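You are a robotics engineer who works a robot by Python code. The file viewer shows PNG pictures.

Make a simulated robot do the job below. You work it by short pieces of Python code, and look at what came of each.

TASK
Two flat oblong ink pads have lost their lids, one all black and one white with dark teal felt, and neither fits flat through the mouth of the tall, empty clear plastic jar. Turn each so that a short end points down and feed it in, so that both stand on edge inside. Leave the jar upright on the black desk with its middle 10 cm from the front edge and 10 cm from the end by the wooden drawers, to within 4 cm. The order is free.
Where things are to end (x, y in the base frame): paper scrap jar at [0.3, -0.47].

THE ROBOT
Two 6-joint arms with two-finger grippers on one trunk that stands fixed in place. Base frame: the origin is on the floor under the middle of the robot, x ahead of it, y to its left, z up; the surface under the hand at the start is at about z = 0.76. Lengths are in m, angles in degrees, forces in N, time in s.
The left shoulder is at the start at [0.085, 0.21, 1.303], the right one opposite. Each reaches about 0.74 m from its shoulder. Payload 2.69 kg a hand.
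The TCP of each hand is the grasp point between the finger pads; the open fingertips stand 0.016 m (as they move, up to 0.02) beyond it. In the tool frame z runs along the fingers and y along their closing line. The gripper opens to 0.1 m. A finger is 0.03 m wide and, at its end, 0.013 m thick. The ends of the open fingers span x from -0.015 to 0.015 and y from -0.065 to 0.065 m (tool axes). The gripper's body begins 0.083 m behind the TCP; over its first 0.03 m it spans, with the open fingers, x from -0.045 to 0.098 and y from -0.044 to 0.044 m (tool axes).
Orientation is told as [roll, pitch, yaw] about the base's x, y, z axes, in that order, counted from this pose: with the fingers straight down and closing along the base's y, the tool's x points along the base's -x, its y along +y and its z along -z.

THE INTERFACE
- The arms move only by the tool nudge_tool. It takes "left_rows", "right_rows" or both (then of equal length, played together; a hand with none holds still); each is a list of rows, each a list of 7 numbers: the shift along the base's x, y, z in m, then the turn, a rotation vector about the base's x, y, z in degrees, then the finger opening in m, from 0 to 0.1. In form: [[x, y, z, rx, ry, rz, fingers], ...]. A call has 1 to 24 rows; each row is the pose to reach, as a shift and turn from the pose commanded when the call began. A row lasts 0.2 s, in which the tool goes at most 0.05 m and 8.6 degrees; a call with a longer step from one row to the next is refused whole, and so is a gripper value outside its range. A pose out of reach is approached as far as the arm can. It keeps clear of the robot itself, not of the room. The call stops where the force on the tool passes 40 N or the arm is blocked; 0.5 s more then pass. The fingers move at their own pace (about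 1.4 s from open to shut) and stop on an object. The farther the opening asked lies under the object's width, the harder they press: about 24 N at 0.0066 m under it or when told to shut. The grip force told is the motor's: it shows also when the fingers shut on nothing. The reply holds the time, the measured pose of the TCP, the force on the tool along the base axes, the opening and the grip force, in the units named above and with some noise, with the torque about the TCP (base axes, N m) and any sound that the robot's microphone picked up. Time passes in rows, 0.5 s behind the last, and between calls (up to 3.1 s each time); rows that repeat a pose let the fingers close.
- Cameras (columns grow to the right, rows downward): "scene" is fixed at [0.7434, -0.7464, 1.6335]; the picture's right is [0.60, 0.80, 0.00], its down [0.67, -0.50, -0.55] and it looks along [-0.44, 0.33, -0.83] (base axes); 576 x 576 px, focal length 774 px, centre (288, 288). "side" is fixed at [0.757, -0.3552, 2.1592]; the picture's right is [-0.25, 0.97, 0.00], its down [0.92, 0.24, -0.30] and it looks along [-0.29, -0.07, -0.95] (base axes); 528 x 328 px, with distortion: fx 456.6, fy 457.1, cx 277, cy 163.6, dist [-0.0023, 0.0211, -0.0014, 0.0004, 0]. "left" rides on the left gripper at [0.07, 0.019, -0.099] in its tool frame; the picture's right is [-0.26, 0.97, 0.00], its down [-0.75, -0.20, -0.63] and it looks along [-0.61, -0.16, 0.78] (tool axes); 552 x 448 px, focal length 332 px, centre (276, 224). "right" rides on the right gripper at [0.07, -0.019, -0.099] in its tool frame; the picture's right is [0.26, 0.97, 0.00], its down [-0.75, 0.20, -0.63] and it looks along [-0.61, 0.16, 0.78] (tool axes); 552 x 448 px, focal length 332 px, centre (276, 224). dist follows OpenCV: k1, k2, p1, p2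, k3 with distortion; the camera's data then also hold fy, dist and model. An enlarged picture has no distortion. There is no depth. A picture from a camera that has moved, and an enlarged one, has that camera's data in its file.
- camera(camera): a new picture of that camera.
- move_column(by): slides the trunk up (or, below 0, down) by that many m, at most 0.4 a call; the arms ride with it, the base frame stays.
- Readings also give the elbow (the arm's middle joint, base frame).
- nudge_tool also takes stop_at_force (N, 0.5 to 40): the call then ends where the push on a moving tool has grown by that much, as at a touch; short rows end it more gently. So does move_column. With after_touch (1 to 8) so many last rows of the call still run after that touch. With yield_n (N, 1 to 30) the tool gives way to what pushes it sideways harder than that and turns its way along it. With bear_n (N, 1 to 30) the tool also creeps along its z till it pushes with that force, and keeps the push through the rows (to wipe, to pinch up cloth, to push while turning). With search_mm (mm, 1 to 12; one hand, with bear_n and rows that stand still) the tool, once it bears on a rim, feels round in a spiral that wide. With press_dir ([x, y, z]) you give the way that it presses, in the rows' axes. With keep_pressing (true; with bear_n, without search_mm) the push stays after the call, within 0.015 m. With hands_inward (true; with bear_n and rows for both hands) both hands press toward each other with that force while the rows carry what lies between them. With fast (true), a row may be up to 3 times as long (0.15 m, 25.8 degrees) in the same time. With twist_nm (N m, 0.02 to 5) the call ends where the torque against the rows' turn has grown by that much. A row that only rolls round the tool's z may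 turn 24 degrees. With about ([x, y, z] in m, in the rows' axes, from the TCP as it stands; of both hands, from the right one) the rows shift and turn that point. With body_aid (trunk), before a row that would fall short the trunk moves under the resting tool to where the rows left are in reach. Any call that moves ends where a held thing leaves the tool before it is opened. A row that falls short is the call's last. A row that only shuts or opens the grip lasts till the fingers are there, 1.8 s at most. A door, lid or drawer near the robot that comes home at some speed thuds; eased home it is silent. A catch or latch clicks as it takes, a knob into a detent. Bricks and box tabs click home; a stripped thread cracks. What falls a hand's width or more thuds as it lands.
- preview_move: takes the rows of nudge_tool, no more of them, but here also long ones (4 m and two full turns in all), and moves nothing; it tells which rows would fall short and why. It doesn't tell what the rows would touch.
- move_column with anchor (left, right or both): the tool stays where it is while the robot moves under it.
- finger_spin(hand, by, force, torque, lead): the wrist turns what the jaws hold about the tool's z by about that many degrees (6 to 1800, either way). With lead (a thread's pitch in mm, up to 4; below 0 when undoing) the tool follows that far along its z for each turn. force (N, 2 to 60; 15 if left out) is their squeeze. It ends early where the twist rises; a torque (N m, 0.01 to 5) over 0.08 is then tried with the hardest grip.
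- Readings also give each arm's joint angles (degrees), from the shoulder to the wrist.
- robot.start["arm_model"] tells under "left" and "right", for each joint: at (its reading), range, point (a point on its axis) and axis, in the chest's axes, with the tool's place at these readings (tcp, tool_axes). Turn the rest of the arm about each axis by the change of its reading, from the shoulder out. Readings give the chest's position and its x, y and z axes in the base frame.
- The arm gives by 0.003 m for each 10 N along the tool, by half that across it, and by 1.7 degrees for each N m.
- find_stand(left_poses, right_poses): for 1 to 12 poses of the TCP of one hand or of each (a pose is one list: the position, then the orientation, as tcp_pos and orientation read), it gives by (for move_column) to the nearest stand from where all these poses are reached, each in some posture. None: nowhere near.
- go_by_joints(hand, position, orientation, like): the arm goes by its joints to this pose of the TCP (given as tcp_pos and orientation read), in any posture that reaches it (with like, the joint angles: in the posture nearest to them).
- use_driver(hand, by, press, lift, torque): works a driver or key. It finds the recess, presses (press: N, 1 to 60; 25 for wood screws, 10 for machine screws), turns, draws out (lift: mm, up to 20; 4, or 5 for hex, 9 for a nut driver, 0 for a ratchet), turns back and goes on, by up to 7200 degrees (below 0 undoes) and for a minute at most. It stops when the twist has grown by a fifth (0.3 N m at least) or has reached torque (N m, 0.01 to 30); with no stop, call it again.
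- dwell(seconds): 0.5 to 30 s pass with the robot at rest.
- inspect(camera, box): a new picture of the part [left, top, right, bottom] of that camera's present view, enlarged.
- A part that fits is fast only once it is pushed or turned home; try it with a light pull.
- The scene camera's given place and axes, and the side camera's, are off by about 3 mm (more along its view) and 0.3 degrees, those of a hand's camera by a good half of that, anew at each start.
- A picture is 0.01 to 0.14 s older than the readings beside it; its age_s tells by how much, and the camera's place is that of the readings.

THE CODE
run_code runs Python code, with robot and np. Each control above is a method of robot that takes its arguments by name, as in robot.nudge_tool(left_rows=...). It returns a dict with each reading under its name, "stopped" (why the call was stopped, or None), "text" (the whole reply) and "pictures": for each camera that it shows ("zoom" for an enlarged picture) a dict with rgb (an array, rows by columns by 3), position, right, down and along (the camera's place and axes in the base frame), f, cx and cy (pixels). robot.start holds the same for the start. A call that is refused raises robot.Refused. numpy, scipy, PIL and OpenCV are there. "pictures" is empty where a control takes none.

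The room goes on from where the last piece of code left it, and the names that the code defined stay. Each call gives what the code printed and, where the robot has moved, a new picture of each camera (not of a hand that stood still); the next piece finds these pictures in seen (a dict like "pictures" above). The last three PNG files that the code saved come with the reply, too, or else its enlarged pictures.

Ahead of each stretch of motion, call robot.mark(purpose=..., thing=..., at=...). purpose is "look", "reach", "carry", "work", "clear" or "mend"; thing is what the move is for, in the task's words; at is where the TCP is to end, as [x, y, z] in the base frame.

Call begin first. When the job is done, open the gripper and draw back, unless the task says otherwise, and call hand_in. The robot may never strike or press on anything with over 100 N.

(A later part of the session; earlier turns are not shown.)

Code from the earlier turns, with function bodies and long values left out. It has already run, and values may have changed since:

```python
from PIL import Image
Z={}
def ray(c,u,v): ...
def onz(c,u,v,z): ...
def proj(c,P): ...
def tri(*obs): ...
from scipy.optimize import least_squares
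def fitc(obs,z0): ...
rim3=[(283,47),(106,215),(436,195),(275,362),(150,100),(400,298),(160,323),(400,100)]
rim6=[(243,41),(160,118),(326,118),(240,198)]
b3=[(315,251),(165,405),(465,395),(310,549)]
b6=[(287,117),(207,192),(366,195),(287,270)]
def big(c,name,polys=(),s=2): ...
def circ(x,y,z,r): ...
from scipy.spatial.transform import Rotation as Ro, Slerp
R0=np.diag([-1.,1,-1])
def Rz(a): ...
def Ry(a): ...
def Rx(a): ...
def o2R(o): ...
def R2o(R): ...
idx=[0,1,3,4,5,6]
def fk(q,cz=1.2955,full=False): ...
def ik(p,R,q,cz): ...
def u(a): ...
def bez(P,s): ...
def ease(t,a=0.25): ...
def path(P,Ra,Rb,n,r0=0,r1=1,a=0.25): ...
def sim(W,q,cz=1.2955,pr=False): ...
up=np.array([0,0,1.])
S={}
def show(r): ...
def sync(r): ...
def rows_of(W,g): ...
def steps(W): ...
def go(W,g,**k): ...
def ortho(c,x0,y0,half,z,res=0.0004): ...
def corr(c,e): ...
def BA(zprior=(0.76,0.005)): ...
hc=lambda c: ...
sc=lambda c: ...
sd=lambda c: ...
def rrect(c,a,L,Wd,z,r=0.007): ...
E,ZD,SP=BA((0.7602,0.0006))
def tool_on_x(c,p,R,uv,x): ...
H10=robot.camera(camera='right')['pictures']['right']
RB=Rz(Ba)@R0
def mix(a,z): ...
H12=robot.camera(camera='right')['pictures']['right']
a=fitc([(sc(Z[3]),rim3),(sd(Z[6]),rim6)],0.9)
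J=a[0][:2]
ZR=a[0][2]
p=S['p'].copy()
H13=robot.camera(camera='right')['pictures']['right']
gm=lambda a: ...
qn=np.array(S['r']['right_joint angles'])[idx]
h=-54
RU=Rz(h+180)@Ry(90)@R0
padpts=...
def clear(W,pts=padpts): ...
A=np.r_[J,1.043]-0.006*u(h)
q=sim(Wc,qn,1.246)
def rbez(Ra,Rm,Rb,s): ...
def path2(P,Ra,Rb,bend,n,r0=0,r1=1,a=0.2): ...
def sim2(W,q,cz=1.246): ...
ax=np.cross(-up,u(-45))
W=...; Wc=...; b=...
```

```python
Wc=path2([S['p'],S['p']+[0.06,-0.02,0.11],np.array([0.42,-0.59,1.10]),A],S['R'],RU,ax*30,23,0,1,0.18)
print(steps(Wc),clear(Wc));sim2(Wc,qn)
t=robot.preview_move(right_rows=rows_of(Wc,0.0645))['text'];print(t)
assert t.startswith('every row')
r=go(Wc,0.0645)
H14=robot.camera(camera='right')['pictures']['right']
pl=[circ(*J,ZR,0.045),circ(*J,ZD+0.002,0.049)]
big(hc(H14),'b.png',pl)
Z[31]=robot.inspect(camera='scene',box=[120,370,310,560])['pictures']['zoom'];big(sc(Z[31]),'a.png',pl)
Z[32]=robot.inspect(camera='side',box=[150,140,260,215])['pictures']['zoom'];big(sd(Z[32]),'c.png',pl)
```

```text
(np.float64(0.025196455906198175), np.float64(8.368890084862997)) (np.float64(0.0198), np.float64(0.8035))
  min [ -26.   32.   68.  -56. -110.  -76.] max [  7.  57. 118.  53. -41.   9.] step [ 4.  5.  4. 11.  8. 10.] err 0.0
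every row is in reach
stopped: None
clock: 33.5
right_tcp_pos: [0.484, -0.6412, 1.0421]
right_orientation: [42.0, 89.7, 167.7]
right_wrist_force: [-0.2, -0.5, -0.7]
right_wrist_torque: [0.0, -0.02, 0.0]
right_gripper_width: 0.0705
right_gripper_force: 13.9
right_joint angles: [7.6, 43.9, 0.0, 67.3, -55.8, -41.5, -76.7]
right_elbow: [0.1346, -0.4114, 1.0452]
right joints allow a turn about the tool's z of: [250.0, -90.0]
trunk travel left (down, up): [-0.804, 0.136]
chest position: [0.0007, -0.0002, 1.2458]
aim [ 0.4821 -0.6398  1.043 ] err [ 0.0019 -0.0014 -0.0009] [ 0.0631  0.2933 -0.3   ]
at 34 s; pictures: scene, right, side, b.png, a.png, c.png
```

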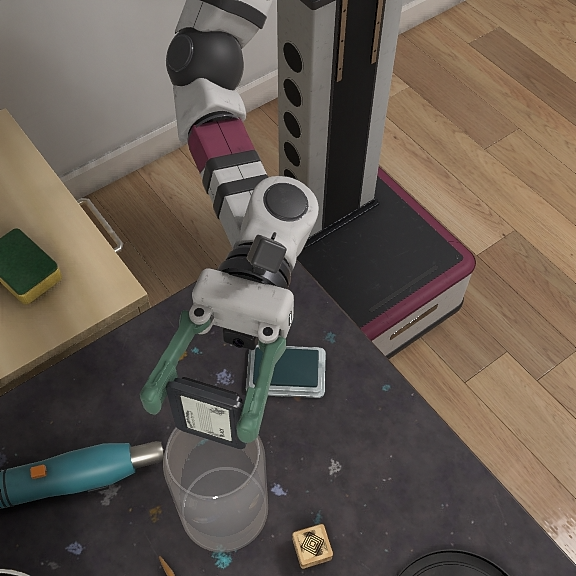

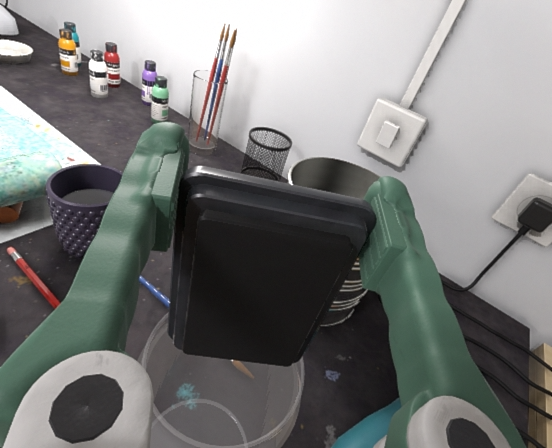

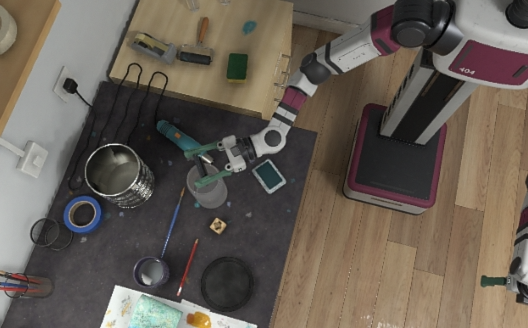

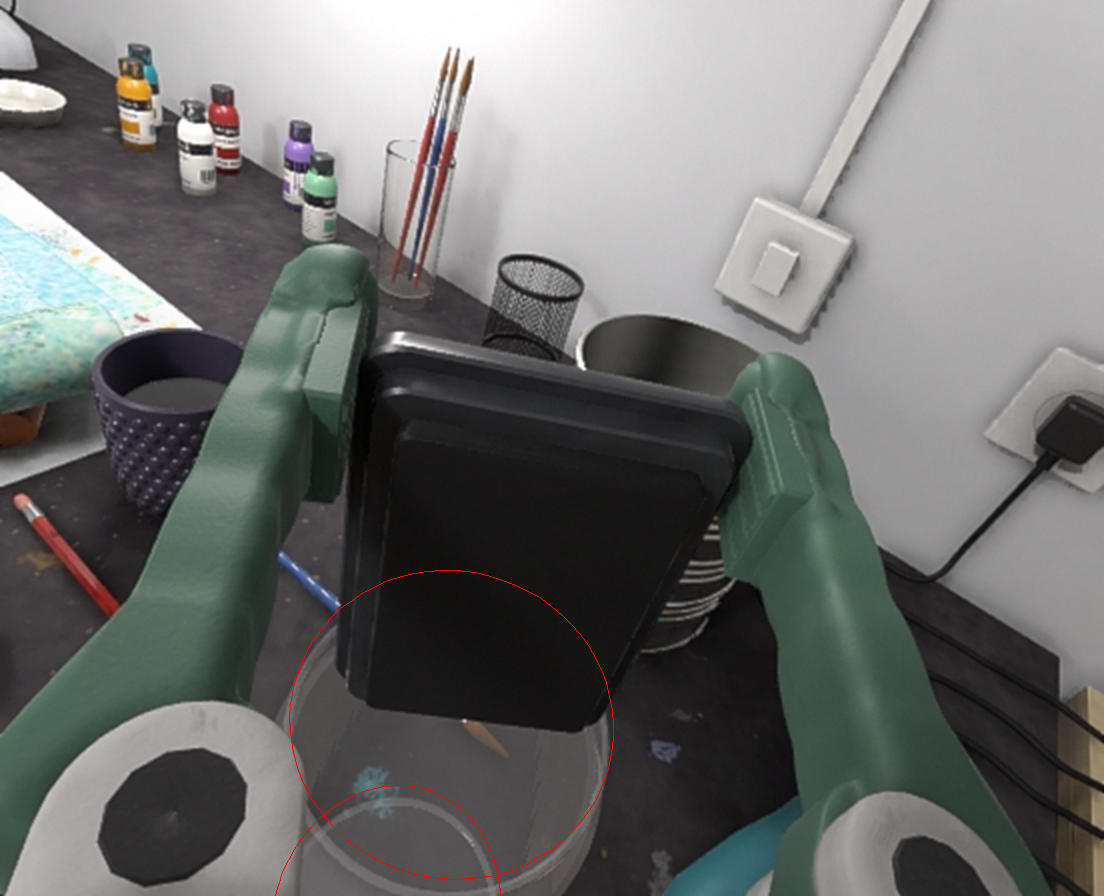

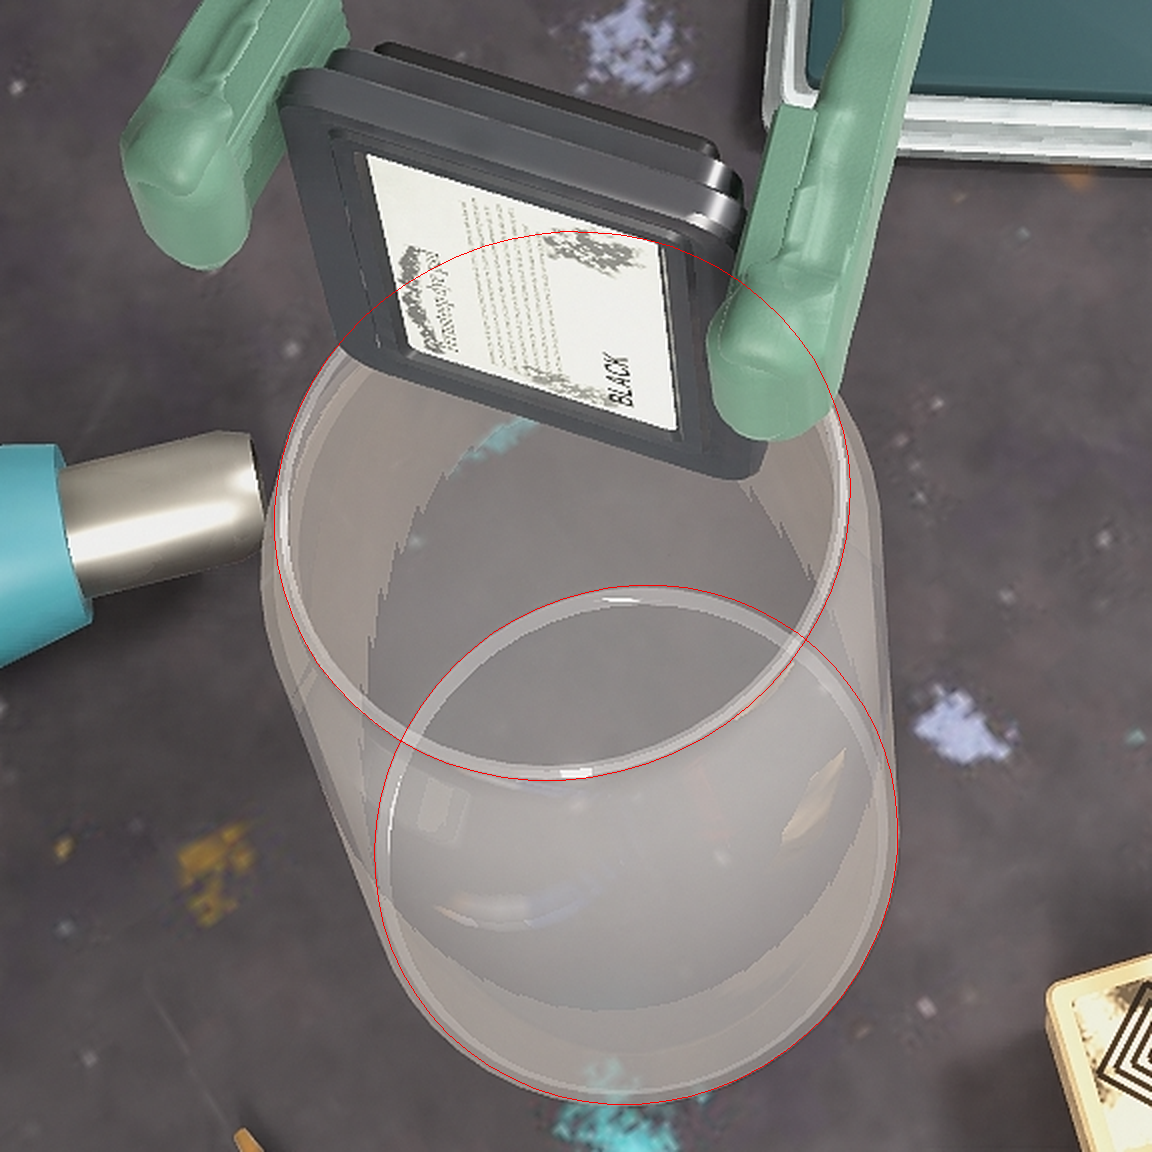

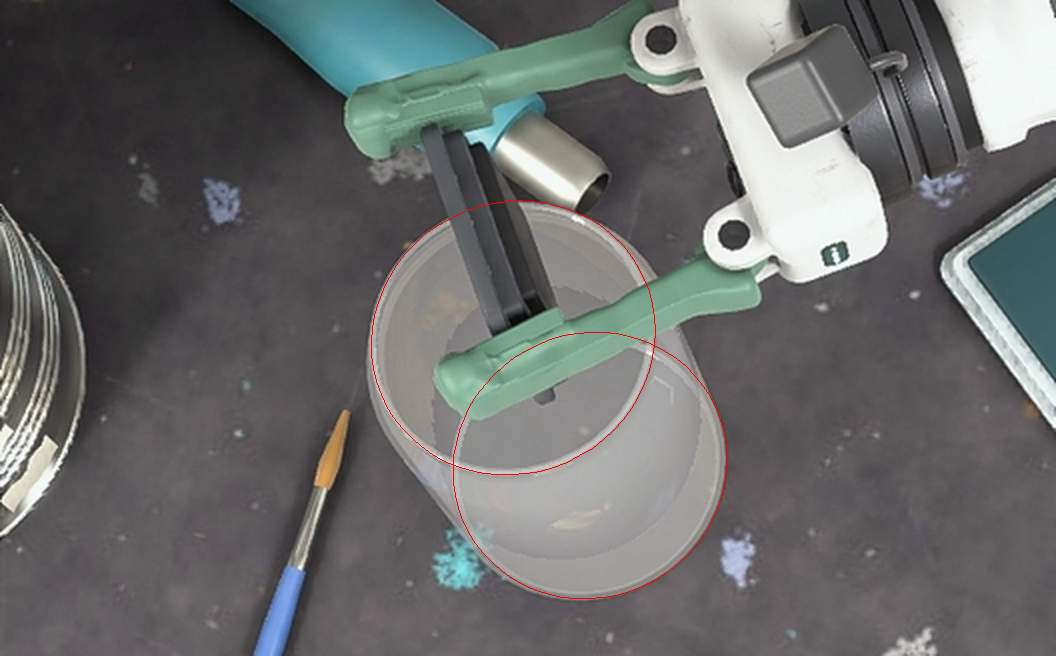

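```python
r=S['r'];pm=np.array(r['right_tcp_pos']);Rm=o2R(r['right_orientation'])
def padmodel(p,R,cx=-0.039,zb=0.0,cy=0):
    out=[]
    for L,Wd,hh,rr in [(.098,.0685,0,.007),(.098,.0685,.004,.007),(.092,.0625,.011,.005),(.080,.050,.015,.002)]:
        P=rrect(np.array([cx,cy]),0,L,Wd,zb-hh,rr);out.append(P@R.T+p)
    return out
def fit_rim(c,pts,z,rad):
    s=least_squares(lambda p:[np.hypot(*(onz(c,a,b,z)[:2]-p))-rad for a,b in pts],J);return s.x,np.abs(s.fun).max()
Z[33]=robot.inspect(camera='right',box=[120,280,325,448])['pictures']['zoom']
d=dict(hc(Z[33]));d['rgb']=gm(d['rgb']);big(d,'b.png',padmodel(pm,Rm))
big(sc(Z[31]),'a.png',padmodel(pm,Rm));big(sd(Z[32]),'c.png',padmodel(pm,Rm))
```

```text
at 34 s; pictures: b.png, a.png, c.png
```

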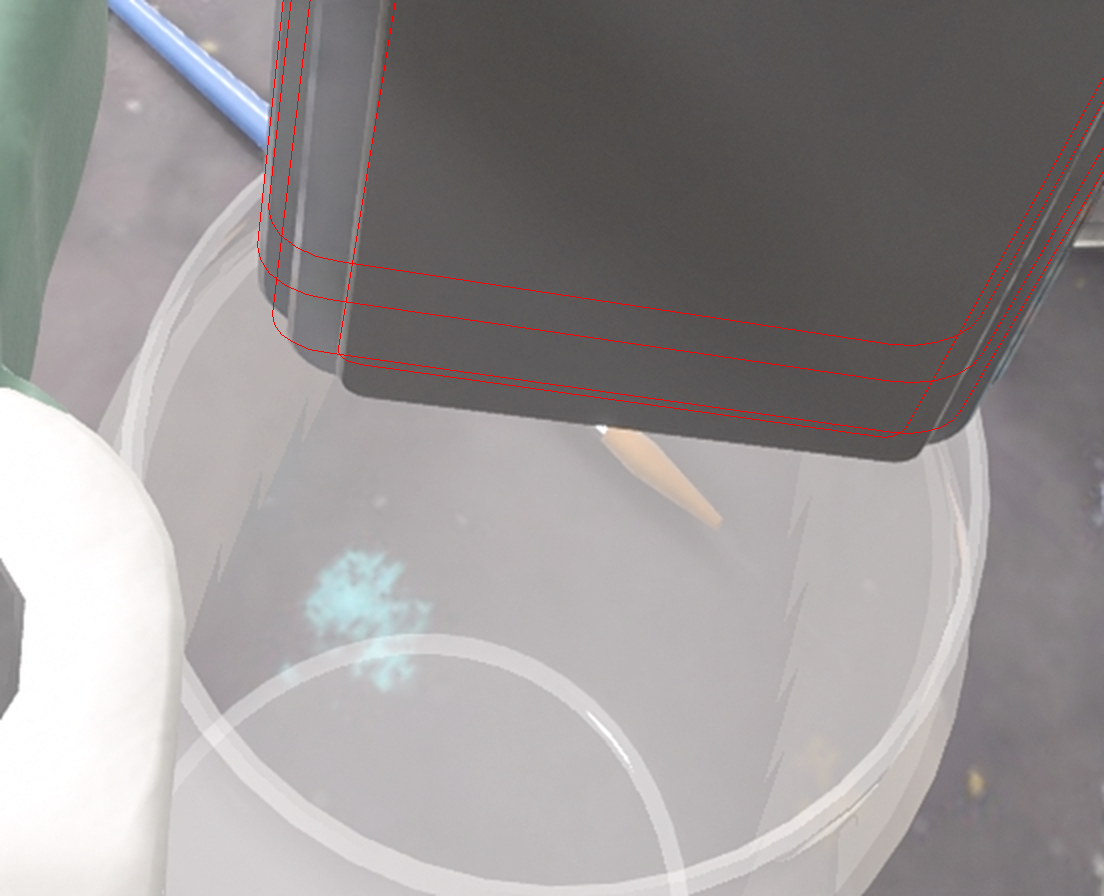

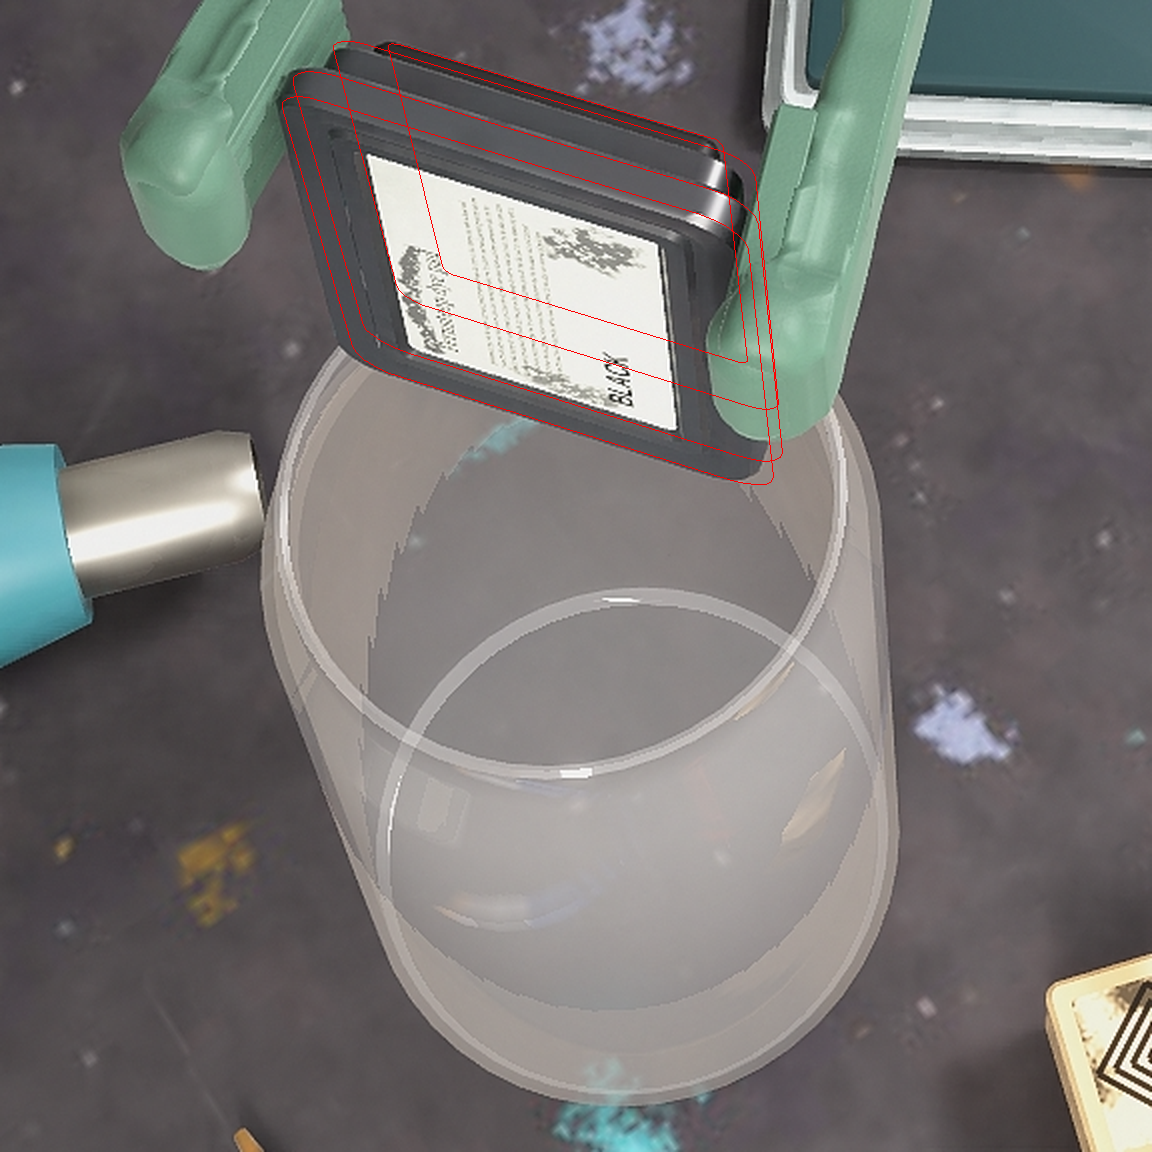

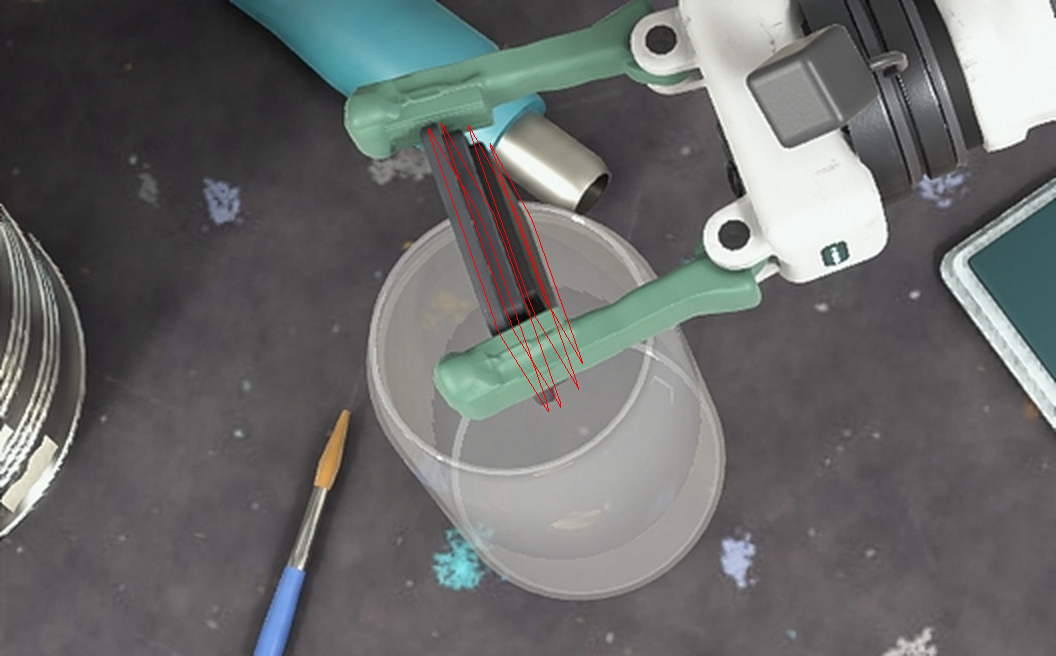

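```python
sync(S['r'])
lat=u(h+90)
RU1=Rz(h+180)@Ry(91)@R0
g=np.r_[J,0.9545]-0.010*u(h)+0.001*lat
W=path([S['p'],np.r_[g[:2],1.035],np.r_[g[:2],1.01],g],S['R'],RU1,11,0,0.5)
r=go(W,0.0645)
pm=np.array(r['right_tcp_pos']);Rm=o2R(r['right_orientation'])
H15=robot.camera(camera='right')['pictures']['right']
pl=[circ(*J,ZR,0.045)]
big(hc(H15),'b.png',pl)
Z[34]=robot.inspect(camera='scene',box=[120,370,310,560])['pictures']['zoom'];big(sc(Z[34]),'a.png')
Z[35]=robot.inspect(camera='side',box=[160,145,270,220])['pictures']['zoom'];big(sd(Z[35]),'c.png')
```

```text
stopped: None
clock: 36.1
right_tcp_pos: [0.481, -0.6343, 0.954]
right_orientation: [-172.4, 89.1, -46.1]
right_wrist_force: [-0.3, 0.2, -0.5]
right_wrist_torque: [-0.02, 0.01, -0.03]
right_gripper_width: 0.0705
right_gripper_force: 13.3
right_joint angles: [10.8, 38.3, 0.0, 45.0, -86.9, -37.3, -44.5]
right_elbow: [0.1488, -0.3886, 1.03]
right joints allow a turn about the tool's z of: [210.0, -130.0]
trunk travel left (down, up): [-0.804, 0.136]
chest position: [0.0007, -0.0002, 1.2458]
aim [ 0.4806 -0.6359  0.9545] err [ 0.0004  0.0016 -0.0005] [ 0.1573 -0.0325  0.301 ]
at 36 s; pictures: scene, right, side, b.png, a.png, c.png
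```

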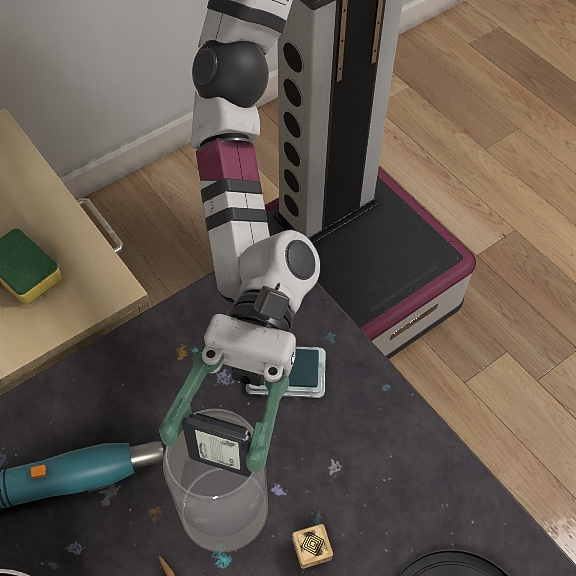

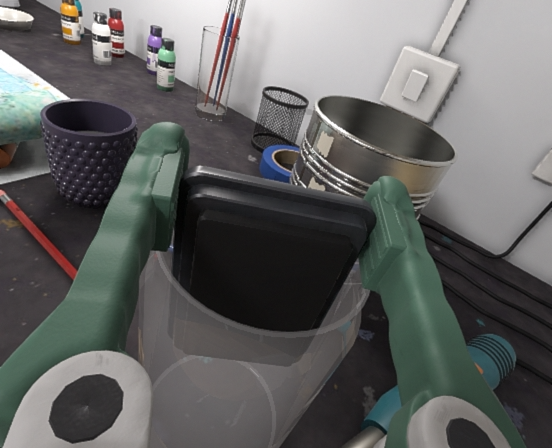

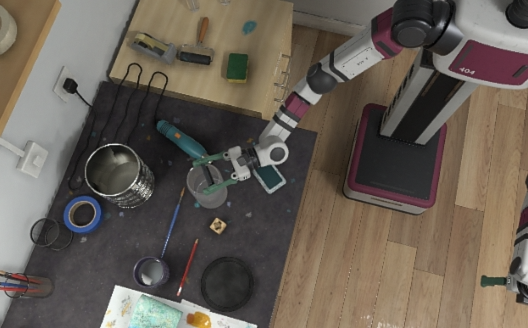

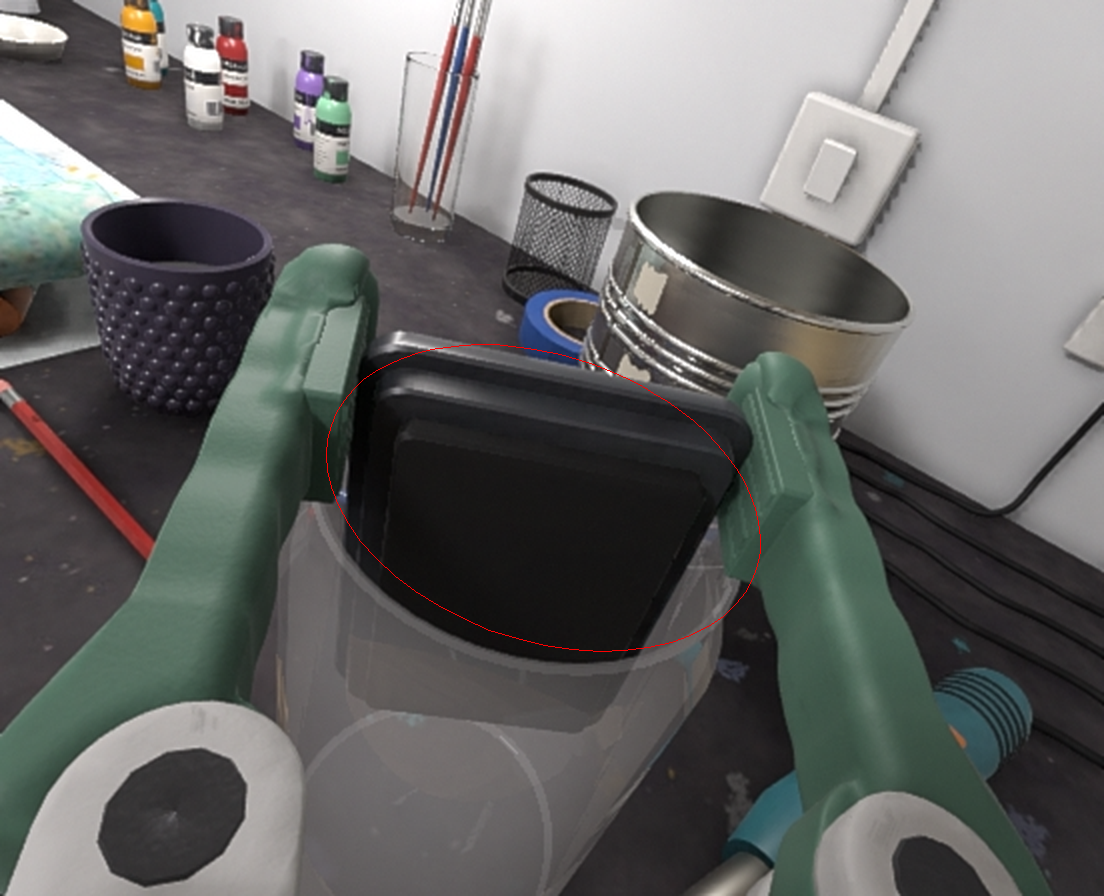

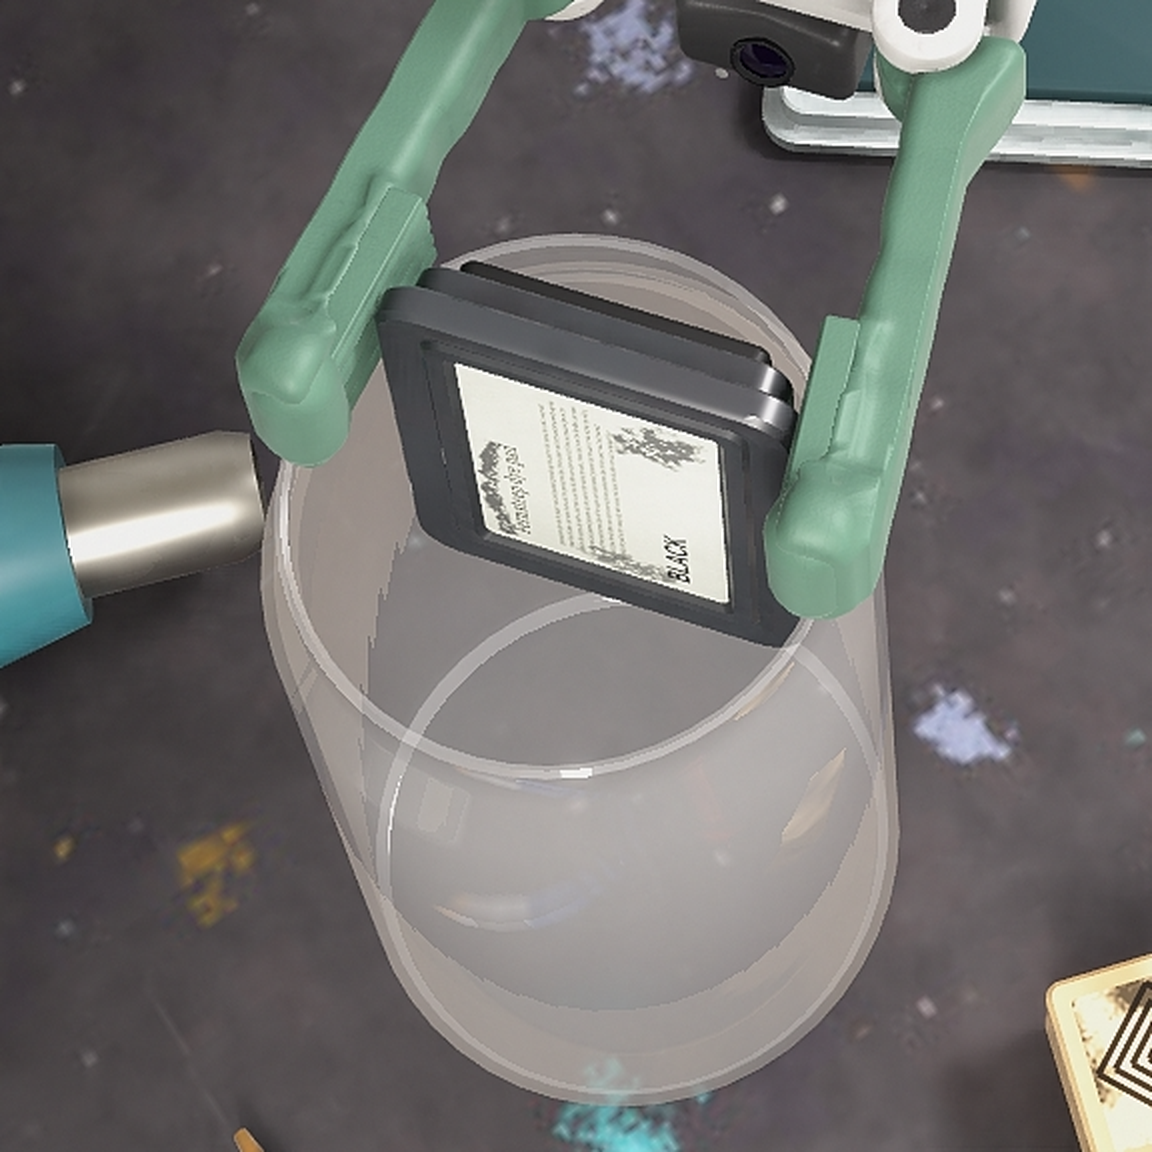

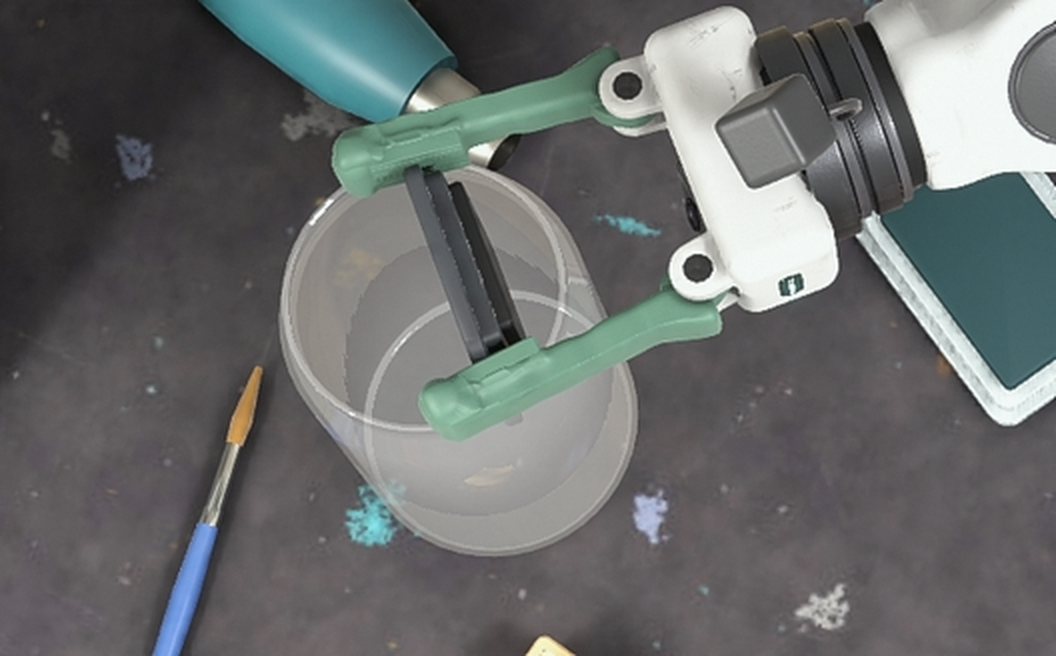

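```python
g=S['p']-0.003*up-0.0005*lat
W=[(g,RU1),(g,RU1),(g,RU1)]
r=go(W,[0.0645,0.0645,0.080])
H16=robot.camera(camera='right')['pictures']['right']
big(hc(H16),'b.png')
Z[36]=robot.inspect(camera='scene',box=[120,370,310,560])['pictures']['zoom'];big(sc(Z[36]),'a.png',pl)
Z[37]=robot.inspect(camera='side',box=[160,145,270,220])['pictures']['zoom'];big(sd(Z[37]),'c.png')
```

```text
stopped: None
clock: 37.1
right_tcp_pos: [0.4808, -0.6342, 0.9513]
right_orientation: [-174.1, 89.0, -47.7]
right_wrist_force: [0.2, 0.5, 0.2]
right_mean force: [0.12, 0.09, -0.2]
right_wrist_torque: [-0.01, -0.01, -0.01]
right_gripper_width: 0.08
right_gripper_force: 0.1
right_joint angles: [11.0, 38.2, 0.0, 43.8, -88.4, -37.3, -42.8]
right_elbow: [0.1506, -0.3883, 1.0319]
right joints allow a turn about the tool's z of: [210.0, -130.0]
trunk travel left (down, up): [-0.804, 0.136]
chest position: [0.0005, 0.0, 1.2458]
heard: thud
aim [ 0.4801 -0.6362  0.9515] err [ 0.0007  0.002  -0.0002] [ 0.065  -0.0798  0.4009]
at 37 s; pictures: scene, right, side, b.png, a.png, c.png
```

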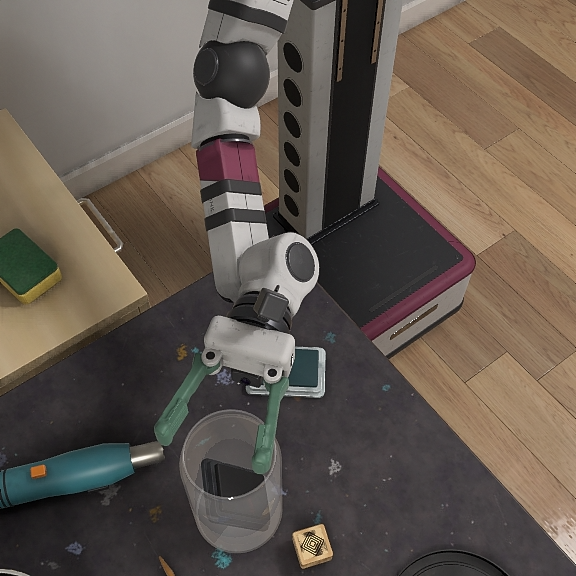

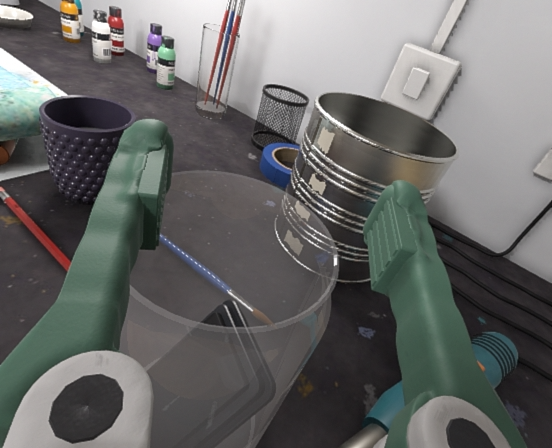

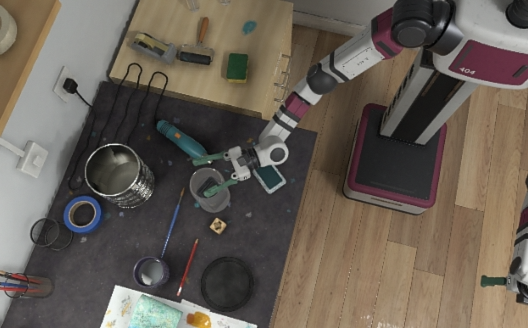

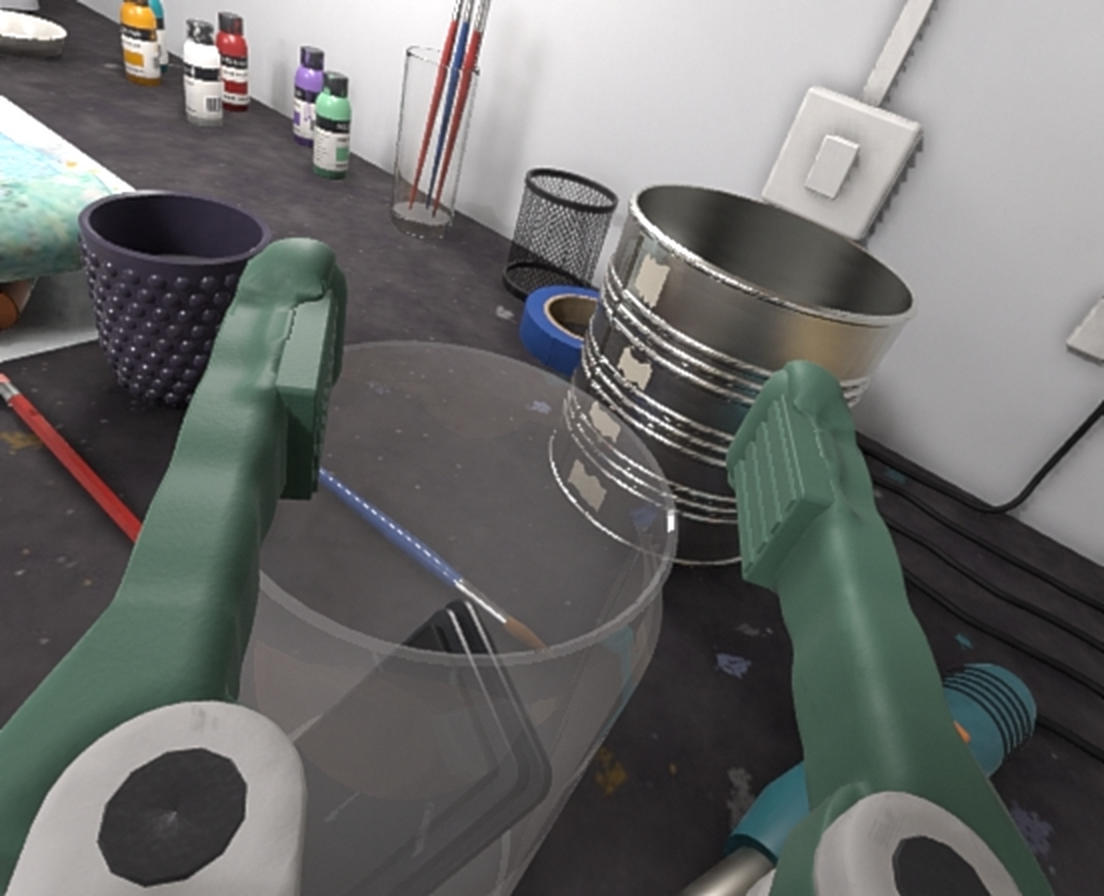

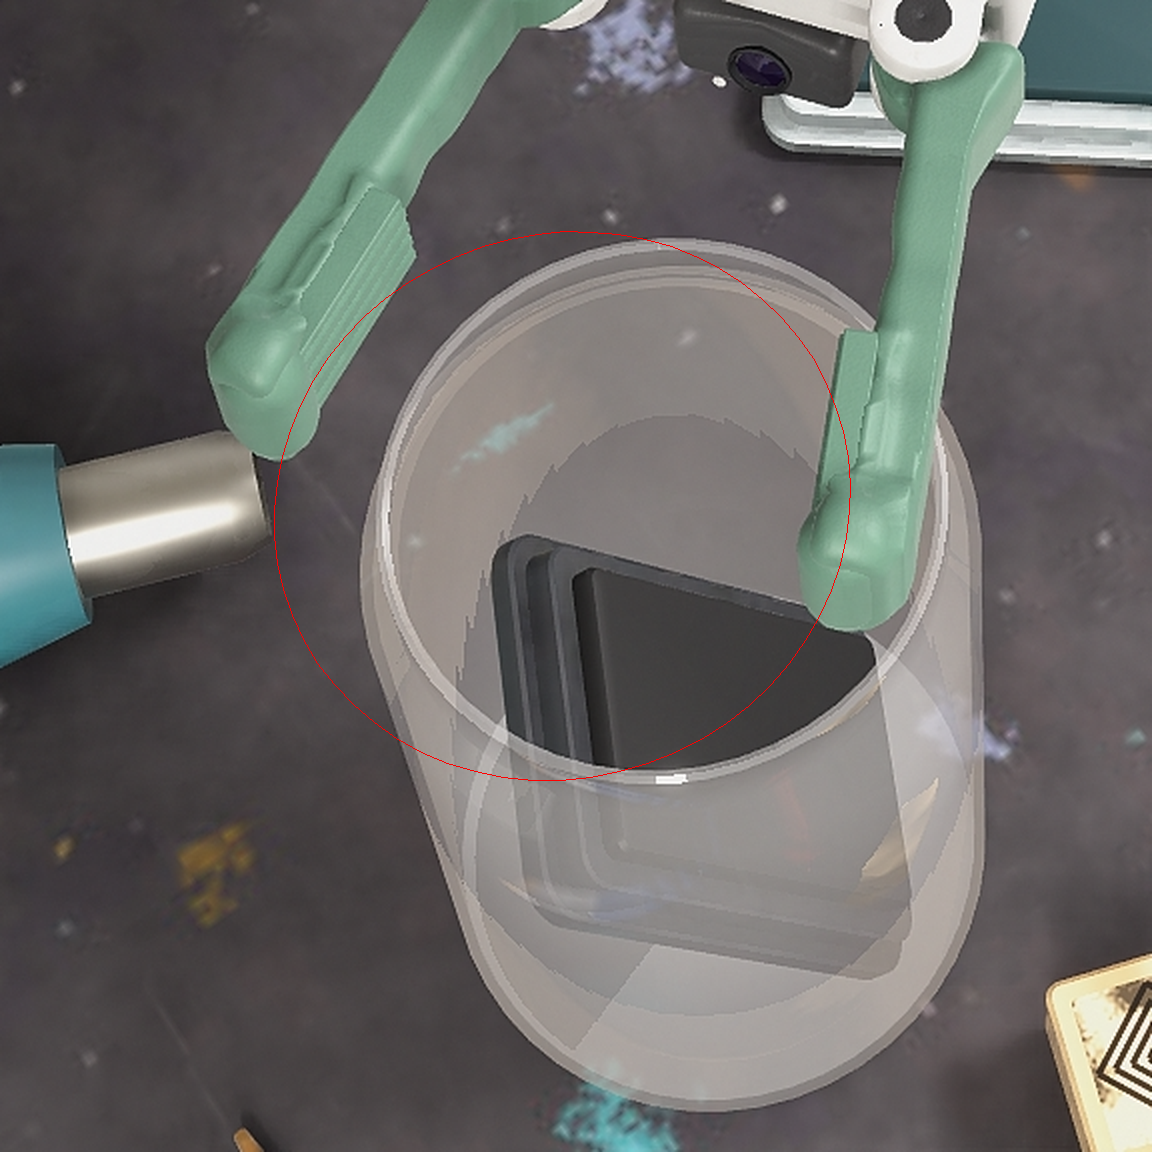

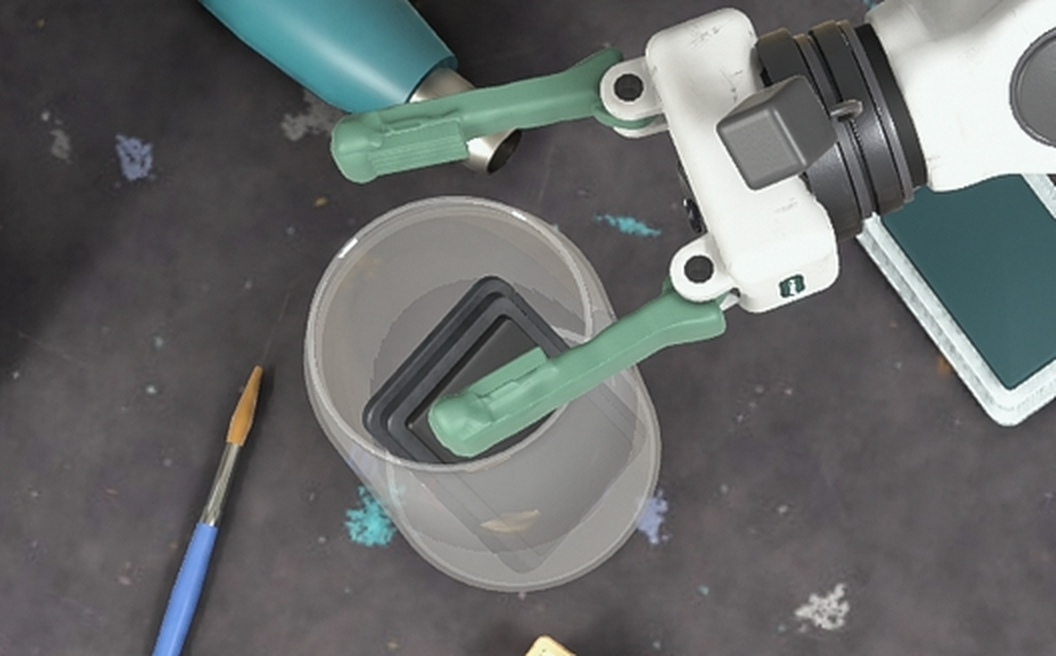

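```python
hv=lambda L:[(a/2,b/2) for a,b in L]
a=fitc([(sc(Z[36]),hv([(680,238),(378,520),(949,490),(650,784),(500,745),(480,315)])),(sd(Z[37]),hv([(455,196),(306,345),(440,472),(592,315),(350,237)]))],0.93);print(a)
J=a[0][:2]
C=[]
for nm,o in [('top near',[(sc(Z[36]),505,540),(sd(Z[37]),492,277),(hc(H16),549,785)]),('top far',[(sc(Z[36]),540,920),(sd(Z[37]),363,418),(hc(H16),468,599)]),('bot far',[(sc(Z[36]),890,975),(sd(Z[37]),524,573)])]:
    X,e=tri(*[(c,a/2,b/2) for c,a,b in o]);print(nm,X,e,X[:2]-J,np.hypot(*(X[:2]-J)));C.append(X)
d=C[2]-C[1];print(np.linalg.norm(d),np.degrees(np.arctan2(np.hypot(*d[:2]),-d[2])),np.degrees(np.arctan2(d[1],d[0])),np.linalg.norm(C[0]-C[1]))
Z[38]=robot.inspect(camera='scene',box=[165,420,305,560])['pictures']['zoom'];d=dict(Z[38]);d['rgb']=gm(d['rgb']);big(d,'a.png')
```

```text
(array([ 0.497 , -0.633 ,  0.9383,  0.0447]), np.float64(0.0008216186668902267))
top near [ 0.4519 -0.644   0.8381] [0.0019 0.0034 0.0022] [-0.0451 -0.0111] 0.04645054323909795
top far [ 0.5103 -0.6748  0.8352] [0.001  0.0011 0.0007] [ 0.0132 -0.0418] 0.04387295426949411
bot far [ 0.5358 -0.6212  0.7627] [0.0011 0.0011] [0.0388 0.0118] 0.040568547546729
0.09369464238367761 39.337618015786624 64.49585032240637 0.0660390158217412
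at 37 s; pictures: a.png
```

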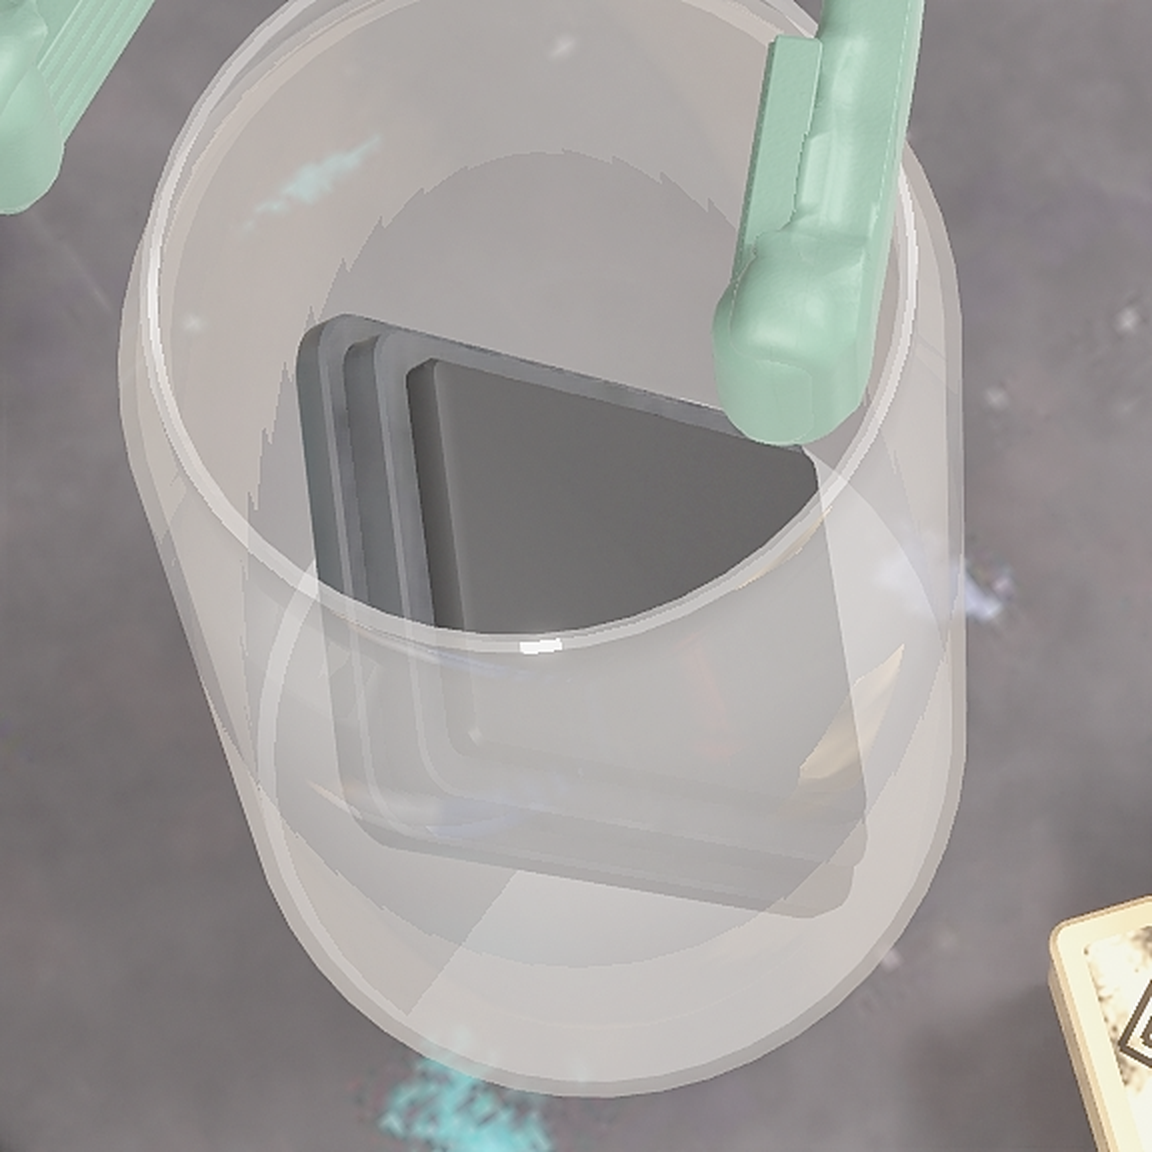

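```python
Ft=np.array([onz(sc(Z[2]),a,b,0.7757) for a,b in [(114,163),(460,177),(455,375),(99,360)]]);Tc=Ft.mean(0);d=Ft[1]+Ft[2]-Ft[0]-Ft[3];Ta=np.degrees(np.arctan2(d[1],d[0]));print(Tc,Ta,np.linalg.norm(d)/2,np.linalg.norm(Ft[1]-Ft[2]))
print(tri((sc(Z[2]),114,163),(hc(H10),431/2,678/2)),tri((sc(Z[2]),460,177),(hc(H10),572/2,776/2)),tri((sc(Z[2]),99,360),(hc(H10),323/2,729/2)))
J=fit_rim(sc(Z[36]),hv([(680,238),(378,520),(949,490),(650,784),(500,745),(480,315)]),ZR,0.045)[0];print(J)
qn=np.array(S['r']['right_joint angles'])[idx]
for hh in (-90,-100,-105,-110,-115):
    R=Rz(hh+180)@Ry(90)@R0
    for dz in (0.29,0.20,0.15,0.10):
        q,e=ik(np.r_[J,0.953]-0.011*u(hh),R,qn+[20,-10,0,20,-50,-30],0.953+dz);print(hh,dz,q.round(0),round(e,1))
```

```text
[ 0.3874 -0.4854  0.7757] 50.91119691980774 0.07971381039942627 0.05025313642361409
(array([ 0.3424, -0.4998,  0.7749]), array([0.0006, 0.0006])) (array([ 0.3931, -0.4387,  0.776 ]), array([0., 0.])) (array([ 0.3818, -0.5312,  0.7757]), array([0.0009, 0.0009]))
[ 0.4961 -0.6323]
-90 0.29 [ 43.  28.   2. -77. -64. -49.] 14.5
-90 0.2 [ 37.  31.  32. -66. -73. -75.] 0.0
-90 0.15 [ 37.  34.  45. -61. -77. -86.] 0.0
-90 0.1 [ 38.  36.  53. -57. -80. -96.] 0.0
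-100 0.29 [ 45.  27.   2. -70. -68. -53.] 33.9
-100 0.2 [ 53.  30.   2. -69. -75. -61.] 6.8
-100 0.15 [ 50.  32.  18. -65. -80. -75.] 0.0
-100 0.1 [ 49.  35.  31. -62. -83. -87.] 0.0
-105 0.29 [ 46.  27.   2. -68. -70. -54.] 44.0
-105 0.2 [ 54.  30.   2. -67. -77. -62.] 17.8
-105 0.15 [ 58.  32.   2. -67. -79. -67.] 6.7
-105 0.1 [ 59.  34.  11. -66. -83. -77.] 0.0
-110 0.29 [ 47.  27.   2. -65. -72. -55.] 54.2
-110 0.2 [ 55.  30.   2. -65. -79. -63.] 28.9
-110 0.15 [ 59.  32.   2. -66. -81. -68.] 18.2
-110 0.1 [ 64.  34.   2. -66. -83. -73.] 10.2
-115 0.29 [ 48.  27.   2. -63. -74. -56.] 64.6
-115 0.2 [ 55.  30.   2. -63. -81. -64.] 40.1
-115 0.15 [ 59.  32.   2. -64. -83. -69.] 29.8
-115 0.1 [ 64.  34.   2. -65. -85. -73.] 22.0
at 37 s; pictures: none, as the robot has not moved
```

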